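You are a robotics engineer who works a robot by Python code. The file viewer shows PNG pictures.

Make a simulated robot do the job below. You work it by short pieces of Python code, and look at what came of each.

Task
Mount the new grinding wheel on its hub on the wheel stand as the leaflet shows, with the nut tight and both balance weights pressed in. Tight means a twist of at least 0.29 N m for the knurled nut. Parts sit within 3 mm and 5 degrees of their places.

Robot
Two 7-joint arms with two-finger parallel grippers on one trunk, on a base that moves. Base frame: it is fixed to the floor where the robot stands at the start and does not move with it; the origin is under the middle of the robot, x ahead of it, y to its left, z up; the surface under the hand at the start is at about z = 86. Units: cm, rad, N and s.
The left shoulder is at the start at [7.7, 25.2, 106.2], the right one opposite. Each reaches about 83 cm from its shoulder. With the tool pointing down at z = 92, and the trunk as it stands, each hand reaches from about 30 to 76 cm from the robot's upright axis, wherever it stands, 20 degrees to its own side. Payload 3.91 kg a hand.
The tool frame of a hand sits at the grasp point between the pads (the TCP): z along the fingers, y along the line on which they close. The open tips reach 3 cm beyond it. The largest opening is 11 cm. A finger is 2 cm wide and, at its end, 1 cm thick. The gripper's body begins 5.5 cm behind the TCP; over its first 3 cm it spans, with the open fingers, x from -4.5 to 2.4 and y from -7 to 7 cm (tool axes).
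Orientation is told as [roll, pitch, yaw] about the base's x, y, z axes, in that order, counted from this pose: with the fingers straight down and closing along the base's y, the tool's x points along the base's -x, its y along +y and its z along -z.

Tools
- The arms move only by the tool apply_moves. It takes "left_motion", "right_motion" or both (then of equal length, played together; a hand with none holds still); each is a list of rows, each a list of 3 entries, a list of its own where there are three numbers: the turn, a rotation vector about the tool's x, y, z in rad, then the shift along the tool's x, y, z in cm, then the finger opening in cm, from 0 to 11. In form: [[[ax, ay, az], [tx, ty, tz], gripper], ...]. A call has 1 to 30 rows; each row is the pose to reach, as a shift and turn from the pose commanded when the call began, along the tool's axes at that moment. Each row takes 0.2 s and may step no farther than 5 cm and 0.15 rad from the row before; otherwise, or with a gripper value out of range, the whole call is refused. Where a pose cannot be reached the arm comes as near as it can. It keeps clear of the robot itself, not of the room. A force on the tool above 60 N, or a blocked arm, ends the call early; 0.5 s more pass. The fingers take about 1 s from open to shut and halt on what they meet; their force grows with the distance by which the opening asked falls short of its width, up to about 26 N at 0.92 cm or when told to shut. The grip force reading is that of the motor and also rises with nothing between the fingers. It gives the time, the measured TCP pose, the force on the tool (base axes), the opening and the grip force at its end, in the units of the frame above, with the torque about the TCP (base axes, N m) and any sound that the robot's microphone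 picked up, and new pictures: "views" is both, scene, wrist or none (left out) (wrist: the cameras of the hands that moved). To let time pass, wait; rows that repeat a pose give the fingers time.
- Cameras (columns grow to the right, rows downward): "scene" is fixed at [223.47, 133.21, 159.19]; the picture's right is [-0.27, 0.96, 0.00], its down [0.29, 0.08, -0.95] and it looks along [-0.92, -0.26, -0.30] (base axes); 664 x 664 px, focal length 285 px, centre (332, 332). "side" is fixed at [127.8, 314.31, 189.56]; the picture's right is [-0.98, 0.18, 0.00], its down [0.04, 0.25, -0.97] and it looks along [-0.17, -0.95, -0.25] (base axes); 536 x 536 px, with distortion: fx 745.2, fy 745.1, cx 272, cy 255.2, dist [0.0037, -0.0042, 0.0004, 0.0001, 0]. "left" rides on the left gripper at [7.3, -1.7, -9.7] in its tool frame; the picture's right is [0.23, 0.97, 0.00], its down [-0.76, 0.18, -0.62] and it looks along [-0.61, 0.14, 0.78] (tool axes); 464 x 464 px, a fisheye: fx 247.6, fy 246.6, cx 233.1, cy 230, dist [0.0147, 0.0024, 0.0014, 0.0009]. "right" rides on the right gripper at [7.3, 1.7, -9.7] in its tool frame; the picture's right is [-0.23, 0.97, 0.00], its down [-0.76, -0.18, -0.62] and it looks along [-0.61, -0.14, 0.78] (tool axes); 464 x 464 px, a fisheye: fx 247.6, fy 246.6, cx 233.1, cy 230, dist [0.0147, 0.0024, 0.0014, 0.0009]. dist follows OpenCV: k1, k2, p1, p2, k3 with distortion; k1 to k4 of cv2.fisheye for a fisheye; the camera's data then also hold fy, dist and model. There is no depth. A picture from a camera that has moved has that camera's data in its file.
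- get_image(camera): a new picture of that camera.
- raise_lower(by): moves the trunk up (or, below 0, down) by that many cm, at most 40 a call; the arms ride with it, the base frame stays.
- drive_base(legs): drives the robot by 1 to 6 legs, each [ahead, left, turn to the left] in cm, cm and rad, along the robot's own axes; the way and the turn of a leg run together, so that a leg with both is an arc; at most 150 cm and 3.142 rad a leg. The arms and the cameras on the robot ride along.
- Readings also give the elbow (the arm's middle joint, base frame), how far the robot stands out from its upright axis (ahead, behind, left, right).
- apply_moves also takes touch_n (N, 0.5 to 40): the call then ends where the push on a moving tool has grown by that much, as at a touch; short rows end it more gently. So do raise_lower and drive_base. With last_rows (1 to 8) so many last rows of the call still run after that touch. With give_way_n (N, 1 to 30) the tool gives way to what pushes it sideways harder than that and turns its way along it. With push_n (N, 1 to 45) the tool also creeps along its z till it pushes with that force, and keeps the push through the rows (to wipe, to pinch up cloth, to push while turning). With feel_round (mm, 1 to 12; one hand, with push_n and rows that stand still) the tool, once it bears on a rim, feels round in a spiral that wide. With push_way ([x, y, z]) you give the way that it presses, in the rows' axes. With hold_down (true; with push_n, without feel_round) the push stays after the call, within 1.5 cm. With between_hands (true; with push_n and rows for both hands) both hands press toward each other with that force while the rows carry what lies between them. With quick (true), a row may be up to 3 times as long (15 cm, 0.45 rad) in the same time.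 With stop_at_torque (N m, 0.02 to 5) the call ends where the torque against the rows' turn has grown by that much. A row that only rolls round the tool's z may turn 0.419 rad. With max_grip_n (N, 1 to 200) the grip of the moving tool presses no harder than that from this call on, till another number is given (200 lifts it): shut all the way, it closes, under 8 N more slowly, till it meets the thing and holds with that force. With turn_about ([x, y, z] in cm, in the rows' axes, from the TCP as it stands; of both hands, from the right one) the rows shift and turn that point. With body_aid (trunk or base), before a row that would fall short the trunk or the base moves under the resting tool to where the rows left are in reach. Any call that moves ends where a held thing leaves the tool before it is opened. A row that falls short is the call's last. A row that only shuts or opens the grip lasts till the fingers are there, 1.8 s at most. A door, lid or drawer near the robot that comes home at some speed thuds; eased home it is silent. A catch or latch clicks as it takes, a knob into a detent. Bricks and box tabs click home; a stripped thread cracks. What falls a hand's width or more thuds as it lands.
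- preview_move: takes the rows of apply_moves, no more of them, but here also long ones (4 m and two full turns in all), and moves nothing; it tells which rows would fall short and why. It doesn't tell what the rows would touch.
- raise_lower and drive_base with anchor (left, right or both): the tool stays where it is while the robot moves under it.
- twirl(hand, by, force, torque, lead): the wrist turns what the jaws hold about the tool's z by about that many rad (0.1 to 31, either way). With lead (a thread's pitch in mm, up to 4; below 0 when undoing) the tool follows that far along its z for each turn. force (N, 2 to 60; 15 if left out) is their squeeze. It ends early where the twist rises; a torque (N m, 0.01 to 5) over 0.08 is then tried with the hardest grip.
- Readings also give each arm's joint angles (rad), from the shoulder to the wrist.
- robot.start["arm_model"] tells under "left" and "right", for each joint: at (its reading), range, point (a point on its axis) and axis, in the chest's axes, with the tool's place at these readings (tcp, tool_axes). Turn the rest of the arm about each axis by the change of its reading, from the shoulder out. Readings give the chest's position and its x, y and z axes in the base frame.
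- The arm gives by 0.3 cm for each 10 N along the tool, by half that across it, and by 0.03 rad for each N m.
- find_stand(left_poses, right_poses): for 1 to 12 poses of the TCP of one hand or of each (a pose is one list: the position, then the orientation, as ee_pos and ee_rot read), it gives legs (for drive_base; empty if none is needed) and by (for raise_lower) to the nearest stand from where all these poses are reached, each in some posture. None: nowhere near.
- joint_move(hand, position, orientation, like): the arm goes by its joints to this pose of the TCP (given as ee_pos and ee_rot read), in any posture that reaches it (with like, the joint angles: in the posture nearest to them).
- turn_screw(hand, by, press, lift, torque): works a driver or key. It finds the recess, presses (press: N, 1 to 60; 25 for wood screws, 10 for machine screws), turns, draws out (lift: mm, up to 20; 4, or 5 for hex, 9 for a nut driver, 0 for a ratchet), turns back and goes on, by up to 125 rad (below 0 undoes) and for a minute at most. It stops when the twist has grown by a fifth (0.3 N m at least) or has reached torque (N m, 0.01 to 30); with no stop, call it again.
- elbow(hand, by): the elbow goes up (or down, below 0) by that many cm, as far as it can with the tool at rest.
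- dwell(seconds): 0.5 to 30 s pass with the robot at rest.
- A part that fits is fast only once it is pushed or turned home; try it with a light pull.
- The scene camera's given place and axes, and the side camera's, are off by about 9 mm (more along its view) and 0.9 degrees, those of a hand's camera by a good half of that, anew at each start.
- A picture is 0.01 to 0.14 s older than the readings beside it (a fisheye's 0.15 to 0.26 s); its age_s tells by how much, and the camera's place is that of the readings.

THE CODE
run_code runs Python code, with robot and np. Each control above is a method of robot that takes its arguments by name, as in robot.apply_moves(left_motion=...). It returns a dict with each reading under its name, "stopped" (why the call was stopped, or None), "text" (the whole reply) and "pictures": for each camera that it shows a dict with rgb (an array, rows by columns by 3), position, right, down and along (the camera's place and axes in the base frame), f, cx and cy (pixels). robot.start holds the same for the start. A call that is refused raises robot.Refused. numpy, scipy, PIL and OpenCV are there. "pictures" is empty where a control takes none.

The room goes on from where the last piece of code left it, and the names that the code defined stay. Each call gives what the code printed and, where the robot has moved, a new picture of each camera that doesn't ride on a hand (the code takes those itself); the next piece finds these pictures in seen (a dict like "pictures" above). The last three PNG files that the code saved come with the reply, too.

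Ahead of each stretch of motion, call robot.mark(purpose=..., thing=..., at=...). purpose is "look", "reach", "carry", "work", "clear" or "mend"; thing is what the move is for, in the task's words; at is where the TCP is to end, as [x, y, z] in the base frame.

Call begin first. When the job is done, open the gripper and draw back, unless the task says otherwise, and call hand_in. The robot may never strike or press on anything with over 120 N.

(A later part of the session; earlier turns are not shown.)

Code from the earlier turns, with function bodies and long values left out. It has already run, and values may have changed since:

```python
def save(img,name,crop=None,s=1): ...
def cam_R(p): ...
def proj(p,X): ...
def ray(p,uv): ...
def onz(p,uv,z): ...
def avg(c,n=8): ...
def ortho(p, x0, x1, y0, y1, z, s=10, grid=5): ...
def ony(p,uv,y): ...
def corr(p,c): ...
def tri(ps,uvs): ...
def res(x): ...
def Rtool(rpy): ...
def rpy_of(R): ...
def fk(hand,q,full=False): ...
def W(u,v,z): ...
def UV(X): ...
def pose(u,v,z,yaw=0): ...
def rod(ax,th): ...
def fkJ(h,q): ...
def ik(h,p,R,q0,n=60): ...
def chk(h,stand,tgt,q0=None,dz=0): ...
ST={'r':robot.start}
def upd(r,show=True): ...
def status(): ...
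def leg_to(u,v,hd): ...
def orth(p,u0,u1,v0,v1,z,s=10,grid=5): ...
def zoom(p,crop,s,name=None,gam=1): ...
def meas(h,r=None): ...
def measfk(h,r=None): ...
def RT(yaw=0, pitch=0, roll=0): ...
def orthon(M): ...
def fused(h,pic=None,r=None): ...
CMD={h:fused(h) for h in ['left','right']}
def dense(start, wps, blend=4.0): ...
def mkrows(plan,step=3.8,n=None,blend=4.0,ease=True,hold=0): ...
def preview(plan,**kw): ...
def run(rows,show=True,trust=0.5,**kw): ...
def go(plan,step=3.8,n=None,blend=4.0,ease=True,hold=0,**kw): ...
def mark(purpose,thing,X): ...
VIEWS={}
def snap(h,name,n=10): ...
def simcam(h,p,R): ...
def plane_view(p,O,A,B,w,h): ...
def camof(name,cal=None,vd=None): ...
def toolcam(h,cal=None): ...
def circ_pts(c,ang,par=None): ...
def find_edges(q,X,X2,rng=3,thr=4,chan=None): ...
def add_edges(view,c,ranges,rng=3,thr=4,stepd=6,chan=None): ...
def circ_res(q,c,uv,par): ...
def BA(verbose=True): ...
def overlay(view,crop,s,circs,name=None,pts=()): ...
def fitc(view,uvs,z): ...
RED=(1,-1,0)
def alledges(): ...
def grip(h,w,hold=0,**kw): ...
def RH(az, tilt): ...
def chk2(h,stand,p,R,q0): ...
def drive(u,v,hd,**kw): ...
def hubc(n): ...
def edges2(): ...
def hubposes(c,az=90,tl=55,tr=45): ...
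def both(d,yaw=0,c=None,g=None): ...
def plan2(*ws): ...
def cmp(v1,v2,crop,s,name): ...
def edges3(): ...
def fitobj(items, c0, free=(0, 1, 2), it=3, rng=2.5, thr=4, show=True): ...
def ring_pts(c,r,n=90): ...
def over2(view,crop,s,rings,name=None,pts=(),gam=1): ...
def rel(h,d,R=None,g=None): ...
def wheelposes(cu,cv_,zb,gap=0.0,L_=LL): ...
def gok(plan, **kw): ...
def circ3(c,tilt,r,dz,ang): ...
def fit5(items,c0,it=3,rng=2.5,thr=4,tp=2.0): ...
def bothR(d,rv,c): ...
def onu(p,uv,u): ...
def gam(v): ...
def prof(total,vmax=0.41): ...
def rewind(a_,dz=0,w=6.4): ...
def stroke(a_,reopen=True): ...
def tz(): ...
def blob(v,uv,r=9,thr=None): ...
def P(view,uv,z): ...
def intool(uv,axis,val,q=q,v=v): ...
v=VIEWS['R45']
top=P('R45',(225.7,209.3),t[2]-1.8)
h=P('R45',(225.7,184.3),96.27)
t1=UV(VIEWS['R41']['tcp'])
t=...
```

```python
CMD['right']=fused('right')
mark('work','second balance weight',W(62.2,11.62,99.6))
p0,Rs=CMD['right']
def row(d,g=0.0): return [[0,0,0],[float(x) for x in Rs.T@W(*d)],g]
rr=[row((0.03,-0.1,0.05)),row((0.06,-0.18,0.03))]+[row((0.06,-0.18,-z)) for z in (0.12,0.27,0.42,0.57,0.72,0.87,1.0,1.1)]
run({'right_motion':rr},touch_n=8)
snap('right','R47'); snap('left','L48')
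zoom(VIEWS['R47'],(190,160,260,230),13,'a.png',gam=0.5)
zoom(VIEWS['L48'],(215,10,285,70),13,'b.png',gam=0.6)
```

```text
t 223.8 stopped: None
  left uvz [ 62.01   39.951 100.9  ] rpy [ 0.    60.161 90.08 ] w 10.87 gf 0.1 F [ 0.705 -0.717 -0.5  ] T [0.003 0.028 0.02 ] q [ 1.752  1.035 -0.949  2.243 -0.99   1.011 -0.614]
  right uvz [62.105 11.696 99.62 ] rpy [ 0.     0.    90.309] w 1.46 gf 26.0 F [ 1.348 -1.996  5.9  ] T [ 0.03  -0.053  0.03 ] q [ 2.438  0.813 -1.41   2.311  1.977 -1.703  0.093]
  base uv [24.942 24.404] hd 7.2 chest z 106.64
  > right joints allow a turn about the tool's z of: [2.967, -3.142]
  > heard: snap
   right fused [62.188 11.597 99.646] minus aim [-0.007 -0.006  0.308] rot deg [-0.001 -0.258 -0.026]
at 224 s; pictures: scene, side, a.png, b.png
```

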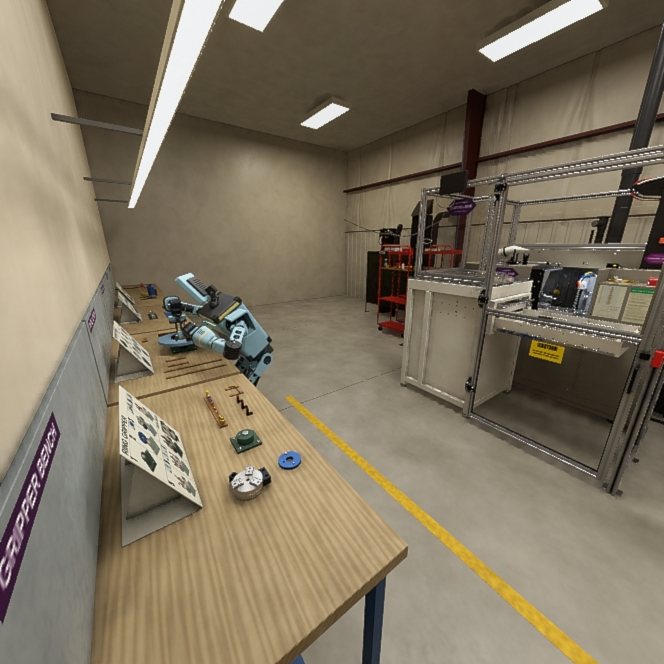

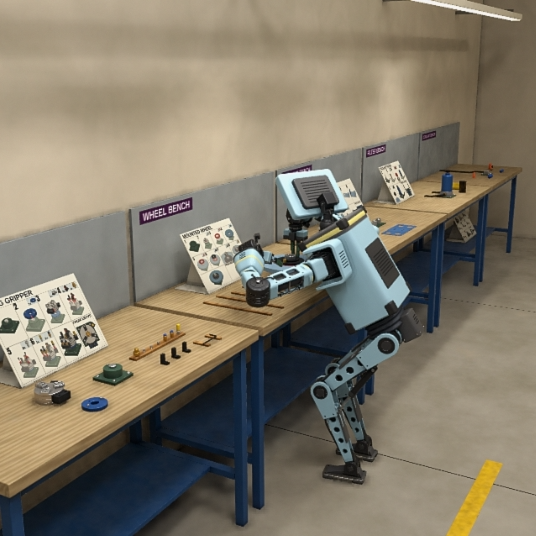

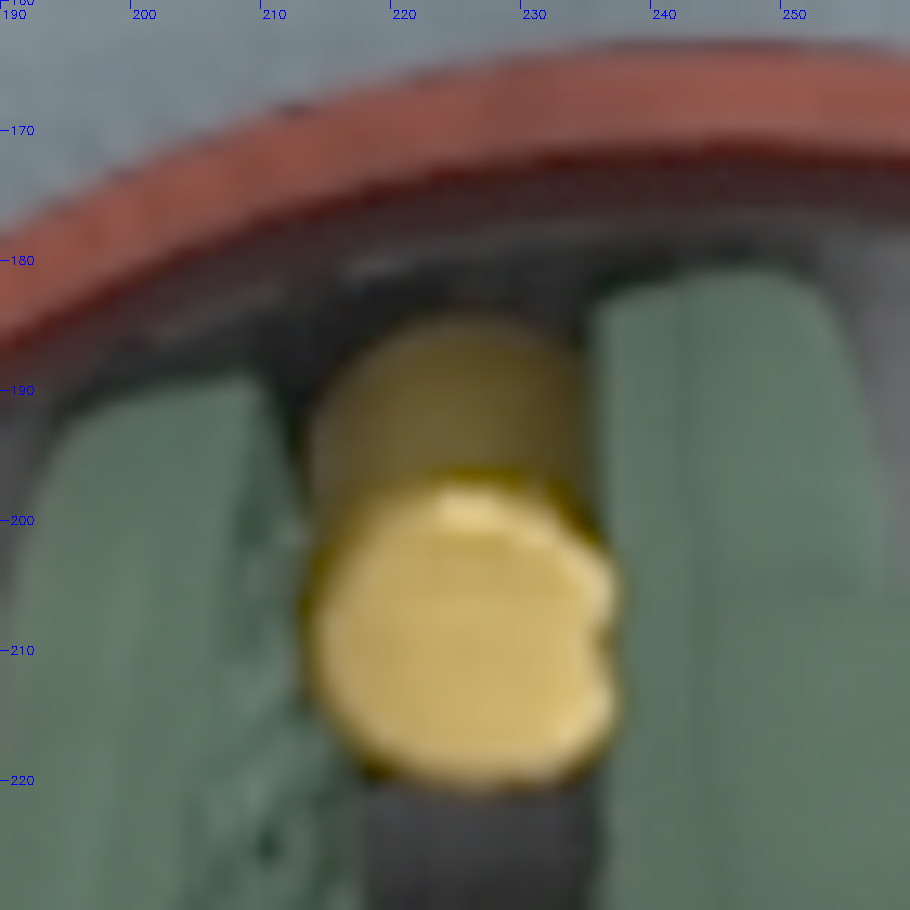

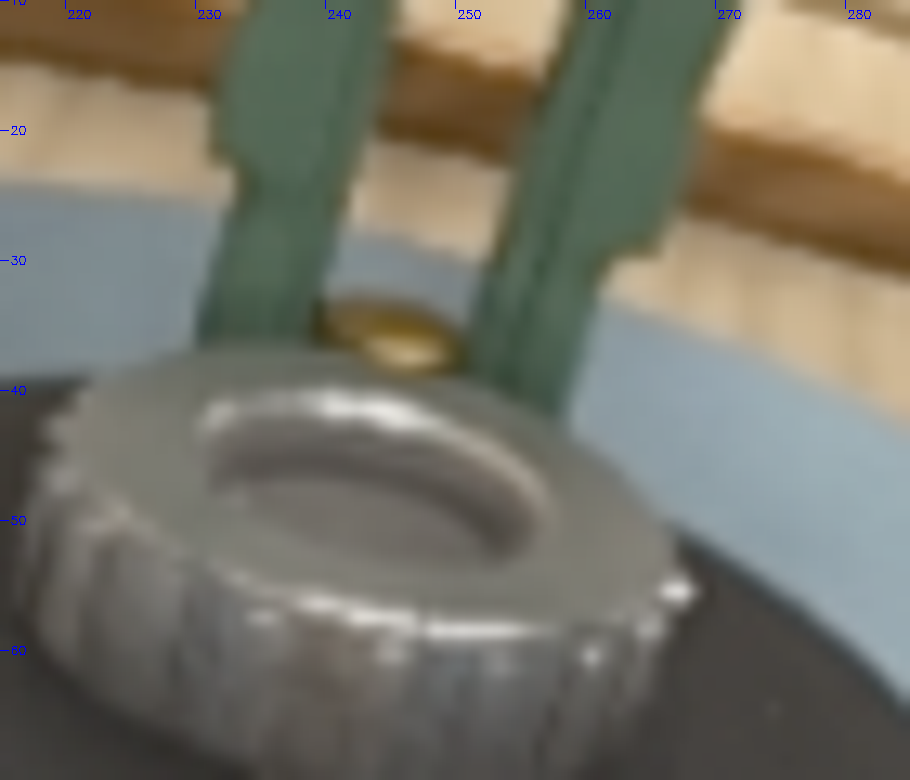

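```python
go({'right':[rel('right',(0.02,-0.02,-0.2))]},n=2,ease=False,hold=1)
go({'right':[rel('right',(0,0,0.7))]},n=4,ease=False,hold=2)
print([l for l in ST['r']['text'].split('\n') if 'right_mean' in l or 'heard' in l])
```

```text
t 224.5 stopped: None
  left uvz [ 62.002  39.945 100.89 ] rpy [ 0.    60.161 90.08 ] w 10.87 gf 0.0 F [-0.561 -0.579 -0.6  ] T [ 0.002 -0.05   0.02 ] q [ 1.752  1.035 -0.949  2.243 -0.991  1.011 -0.616]
  right uvz [62.091 11.698 99.62 ] rpy [-0.057  0.    90.08 ] w 1.46 gf 25.7 F [ 1.707 -1.964 10.5  ] T [-0.02  -0.055  0.01 ] q [ 2.436  0.813 -1.41   2.311  1.977 -1.703  0.094]
  base uv [24.942 24.404] hd 7.2 chest z 106.64
  > right joints allow a turn about the tool's z of: [2.967, -3.142]
   right fused [62.176 11.594 99.628] minus aim [-0.036  0.014  0.336] rot deg [-0.003 -0.117 -0.121]
t 225.8 stopped: None
  left uvz [ 62.039  39.962 100.9  ] rpy [ 0.    60.161 90.08 ] w 10.87 gf 0.1 F [-1.093 -0.237 -0.3  ] T [-0.005  0.022  0.01 ] q [ 1.752  1.035 -0.949  2.243 -0.99   1.011 -0.614]
  right uvz [62.105 11.696 99.62 ] rpy [ 0.057  0.    90.366] w 1.46 gf 26.1 F [ 0.217  0.688 -6.1  ] T [ 0.058 -0.056 -0.03 ] q [ 2.436  0.813 -1.408  2.311  1.981 -1.705  0.091]
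  base uv [24.942 24.404] hd 7.2 chest z 106.63
  > right joints allow a turn about the tool's z of: [2.967, -3.142]
   right fused [62.161 11.617 99.663] minus aim [-0.033  0.029 -0.496] rot deg [-0.024  0.141  0.112]
['right_mean force: [-0.27, 0.54, -5.38]']
at 226 s; pictures: scene, side
```

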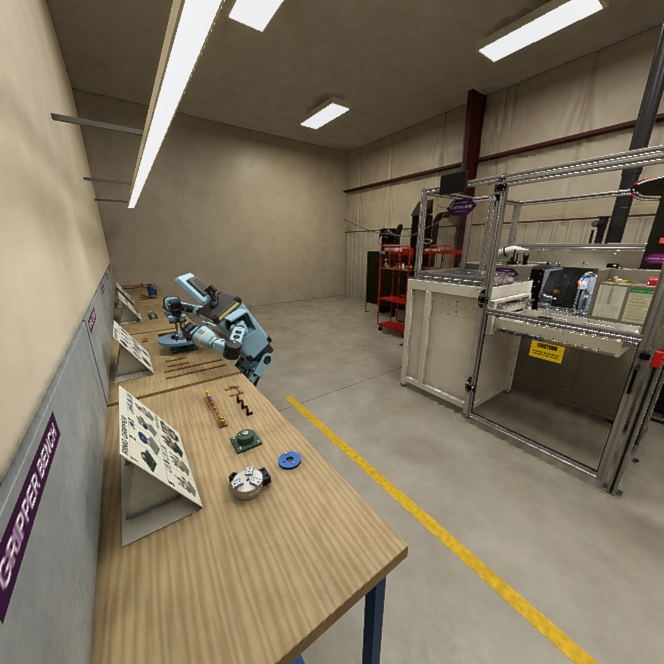

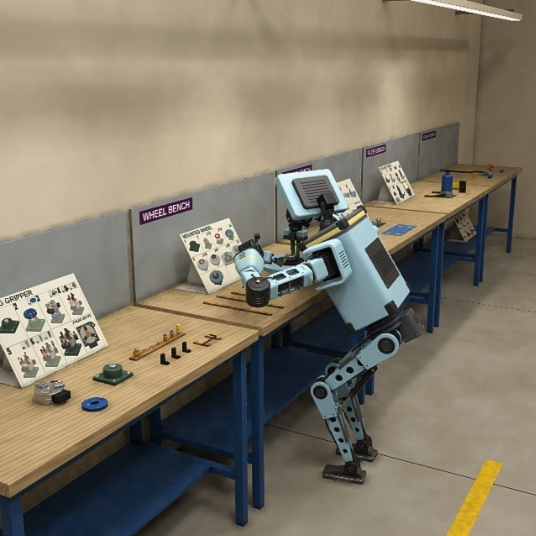

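```python
mark('clear','second balance weight',W(62,-3,108.5))
grip('right',3.4)
CMD['right']=fused('right');CMD['left']=fused('left')
plan={'right':[rel('right',(0,0,4.5),g=4.5),(W(62,-3,108.5),RT(90,0),9.0)],'left':[rel('left',(0,5,4))]}
rows=mkrows(plan,blend=2.0)
p0,Rs=CMD['right']
print([tuple(float(x) for x in np.round(UV(p0+Rs@np.array(r_[1])),1)) for r_ in rows['right_motion']])
t=robot.preview_move(**rows)['text'];print(t)
assert 'every row' in t
run(rows)
upd(robot.dwell(seconds=0.5))
snap('right','R48'); snap('left','L49')
save(zoom(VIEWS['R48'],(0,0,464,464),2,gam=0.7),'a.png')
save(zoom(VIEWS['L49'],(0,0,464,464),2,gam=0.8),'b.png')
```

```text
t 226.8 stopped: None
  left uvz [ 62.025  39.964 100.89 ] rpy [ 0.    60.161 90.08 ] w 10.87 gf 0.1 F [ 0.579 -0.561 -0.5  ] T [-0.003 -0.028  0.   ] q [ 1.752  1.035 -0.949  2.243 -0.99   1.011 -0.614]
  right uvz [62.113 11.703 99.63 ] rpy [ 0.057  0.    90.366] w 3.38 gf 0.0 F [-0.251  0.312 -0.4  ] T [-0.006  0.008  0.02 ] q [ 2.435  0.813 -1.407  2.309  1.979 -1.705  0.091]
  base uv [24.942 24.404] hd 7.2 chest z 106.64
  > right joints allow a turn about the tool's z of: [2.967, -3.142]
   right fused [62.189 11.626 99.685] minus aim [ 0.011  0.024 -0.226] rot deg [0.019 0.031 0.02 ]
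[(62.2, 11.6, 101.1), (62.2, 11.3, 103.6), (62.2, 8.7, 105.1), (62.1, 5.7, 105.9), (62.1, 2.8, 106.8), (62.0, -0.2, 107.7), (62.0, -2.1, 108.2), (62.0, -3.0, 108.5)]
every row is in reach
t 228.8 stopped: None
  left uvz [ 61.907  44.963 104.75 ] rpy [ 0.    60.161 90.08 ] w 10.87 gf 0.0 F [ 0.484 -0.124 -0.1  ] T [-0.005  0.022  0.04 ] q [ 1.773  1.126 -0.843  2.168 -0.824  1.147 -0.696]
  right uvz [ 61.771  -2.969 108.48 ] rpy [ 0.057  0.172 89.908] w 8.96 gf 0.1 F [-0.234 -0.188 -1.3  ] T [ 0.002  0.014 -0.01 ] q [ 2.588  1.218 -1.269  2.222  2.182 -2.019 -0.272]
  base uv [24.942 24.404] hd 7.2 chest z 106.7
  > left joints allow a turn about the tool's z of: [2.618, -4.014]
  > right joints allow a turn about the tool's z of: [3.316, -2.618]
   right fused [ 61.719  -2.959 108.48 ] minus aim [-0.281  0.041 -0.02 ] rot deg [-0.154  0.041 -0.017]
   left fused [ 61.988  44.923 104.766] minus aim [-0.079 -0.075 -0.143] rot deg [-0.003 -0.028 -0.018]
t 229.3 stopped: None
  left uvz [ 61.926  44.939 104.73 ] rpy [ 0.    60.161 90.08 ] w 10.87 gf 0.1 F [-0.486  0.764  0.   ] T [-0.009 -0.02   0.01 ] q [ 1.773  1.126 -0.843  2.168 -0.826  1.147 -0.696]
  right uvz [ 61.782  -2.935 108.47 ] rpy [-0.057  0.229 89.908] w 8.96 gf 0.2 F [-0.484  0.124  0.3  ] T [-0.002 -0.014  0.   ] q [ 2.59   1.216 -1.269  2.222  2.18  -2.019 -0.271]
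  base uv [24.942 24.404] hd 7.2 chest z 106.69
at 229 s; pictures: scene, side, a.png, b.png
```

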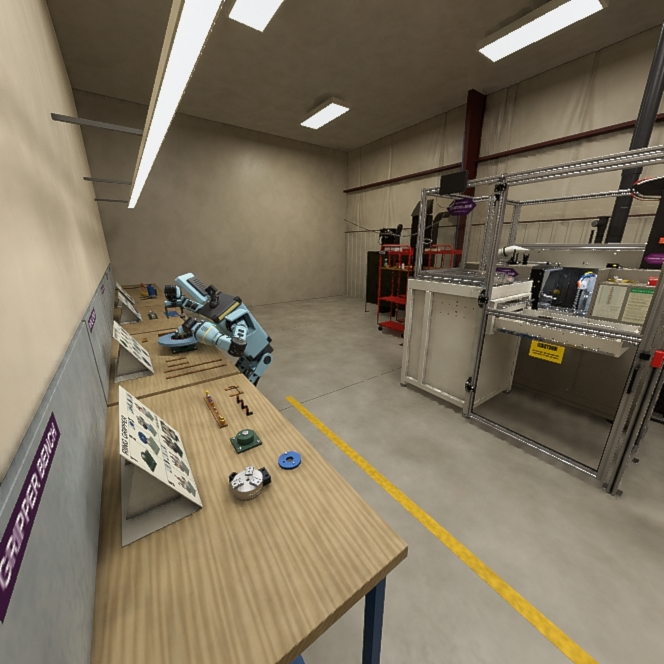

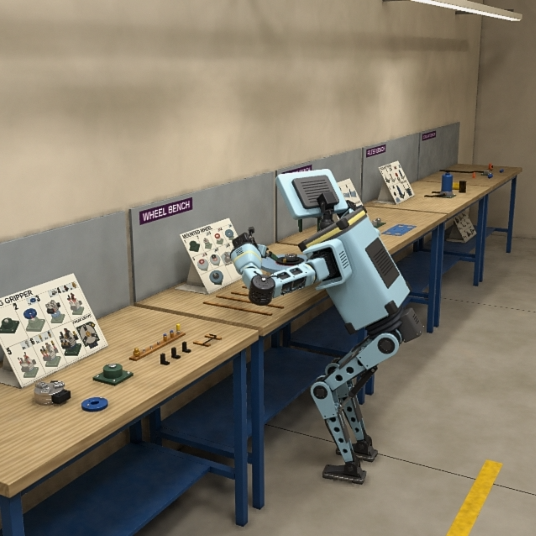

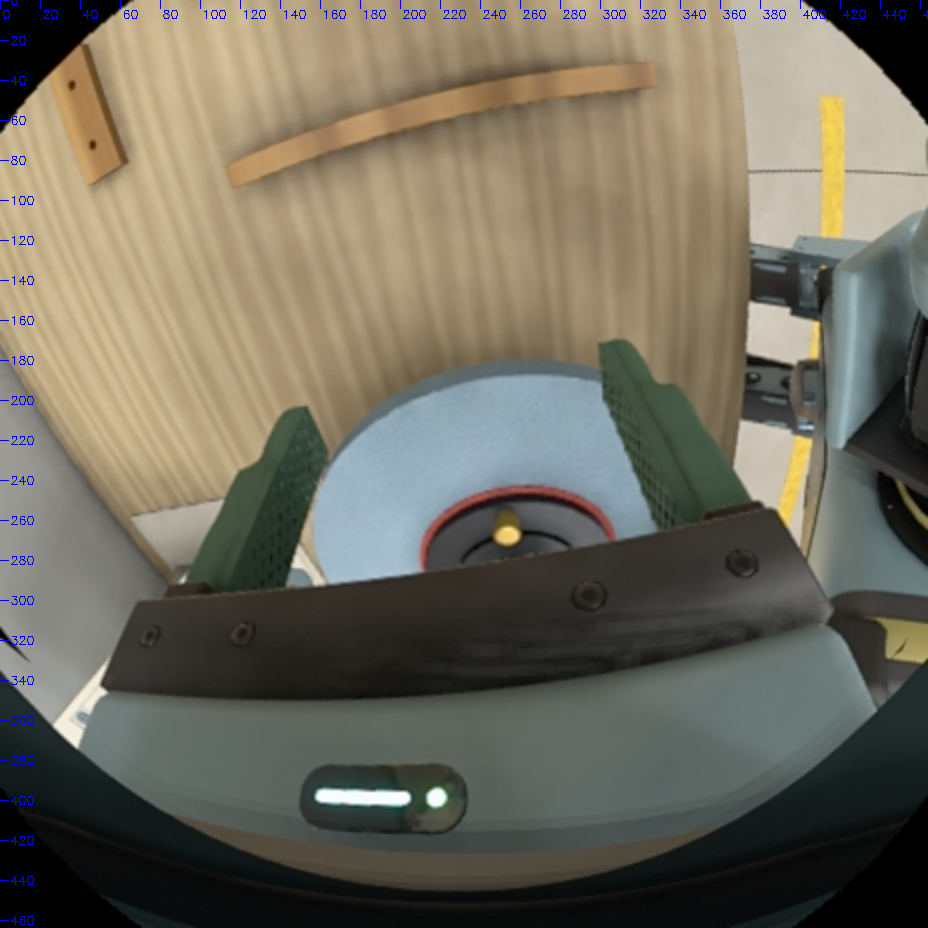

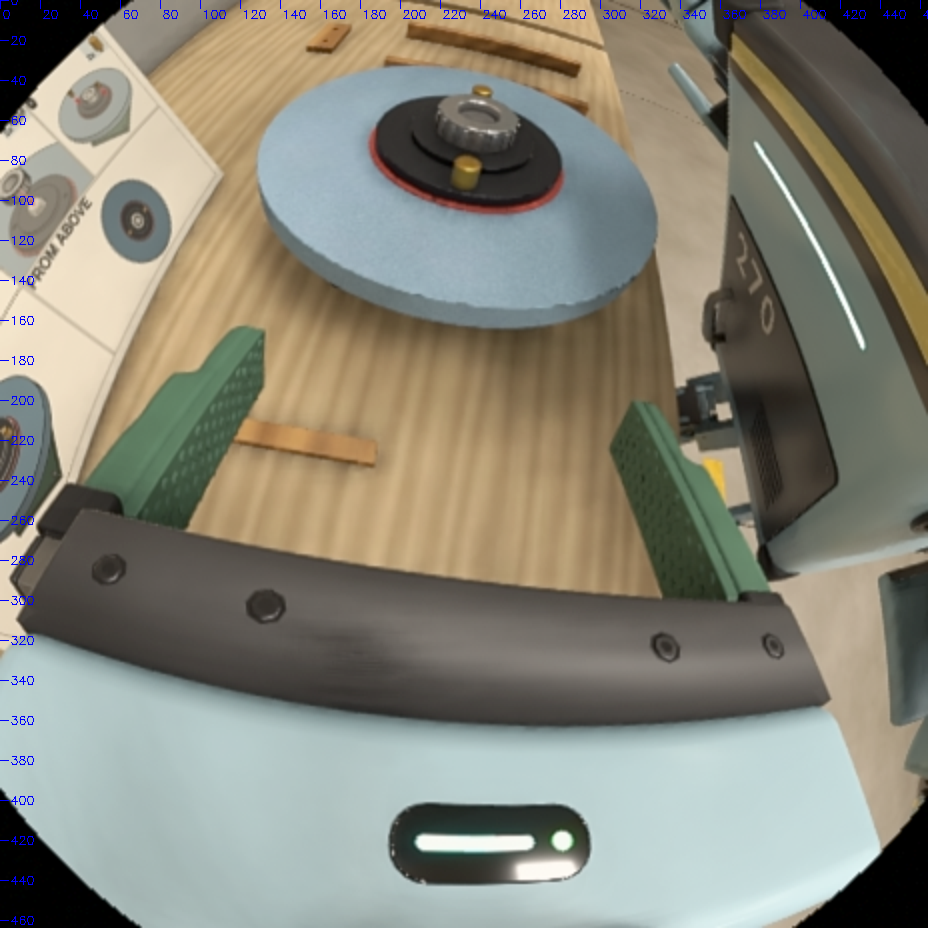

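```python
rings=[((62.17,22.67,97.85),0.74),((62.17,22.67,96.27),0.78),((62.18,11.55,97.85),0.74),((62.18,11.55,96.27),0.78),((62.16,17.13,96.8),2.6),((62.16,17.13,98.55),2.6)]
a=zoom(VIEWS['L49'],(175,30,295,115),8,gam=0.55)
b=over2('L49',(175,30,295,115),8,rings,gam=0.55)
save(np.vstack([a,b]),'a.png')
over2('R48',(205,235,315,290),9,rings[2:4],'b.png',gam=0.55)
zoom(VIEWS['R38'],(0,170,110,340),6,'c.png')
```

```text
at 229 s; pictures: a.png, b.png, c.png
```

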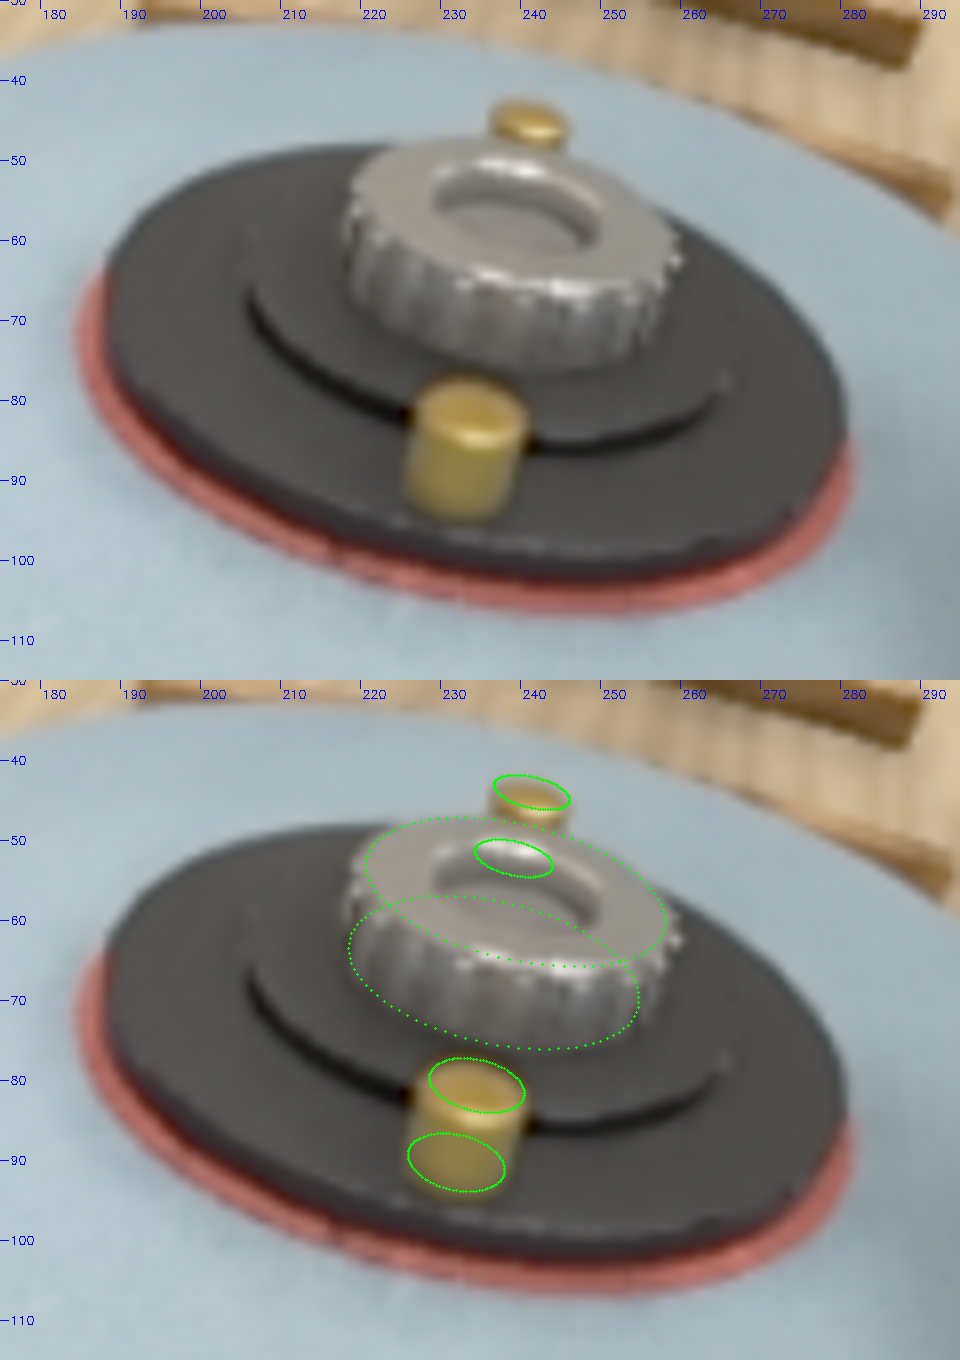

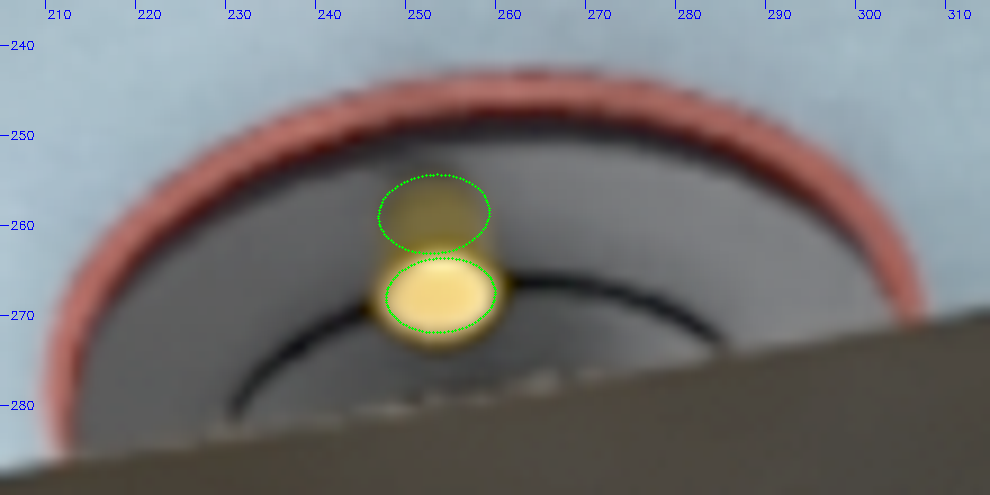

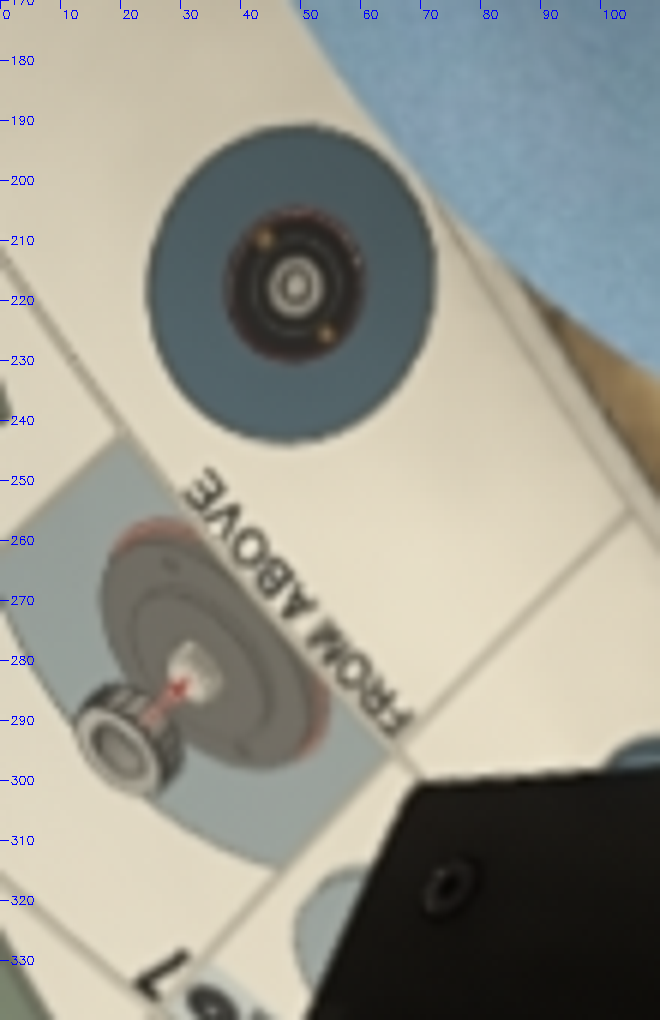

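Request:
hand_in()

```text
Handed in.
```

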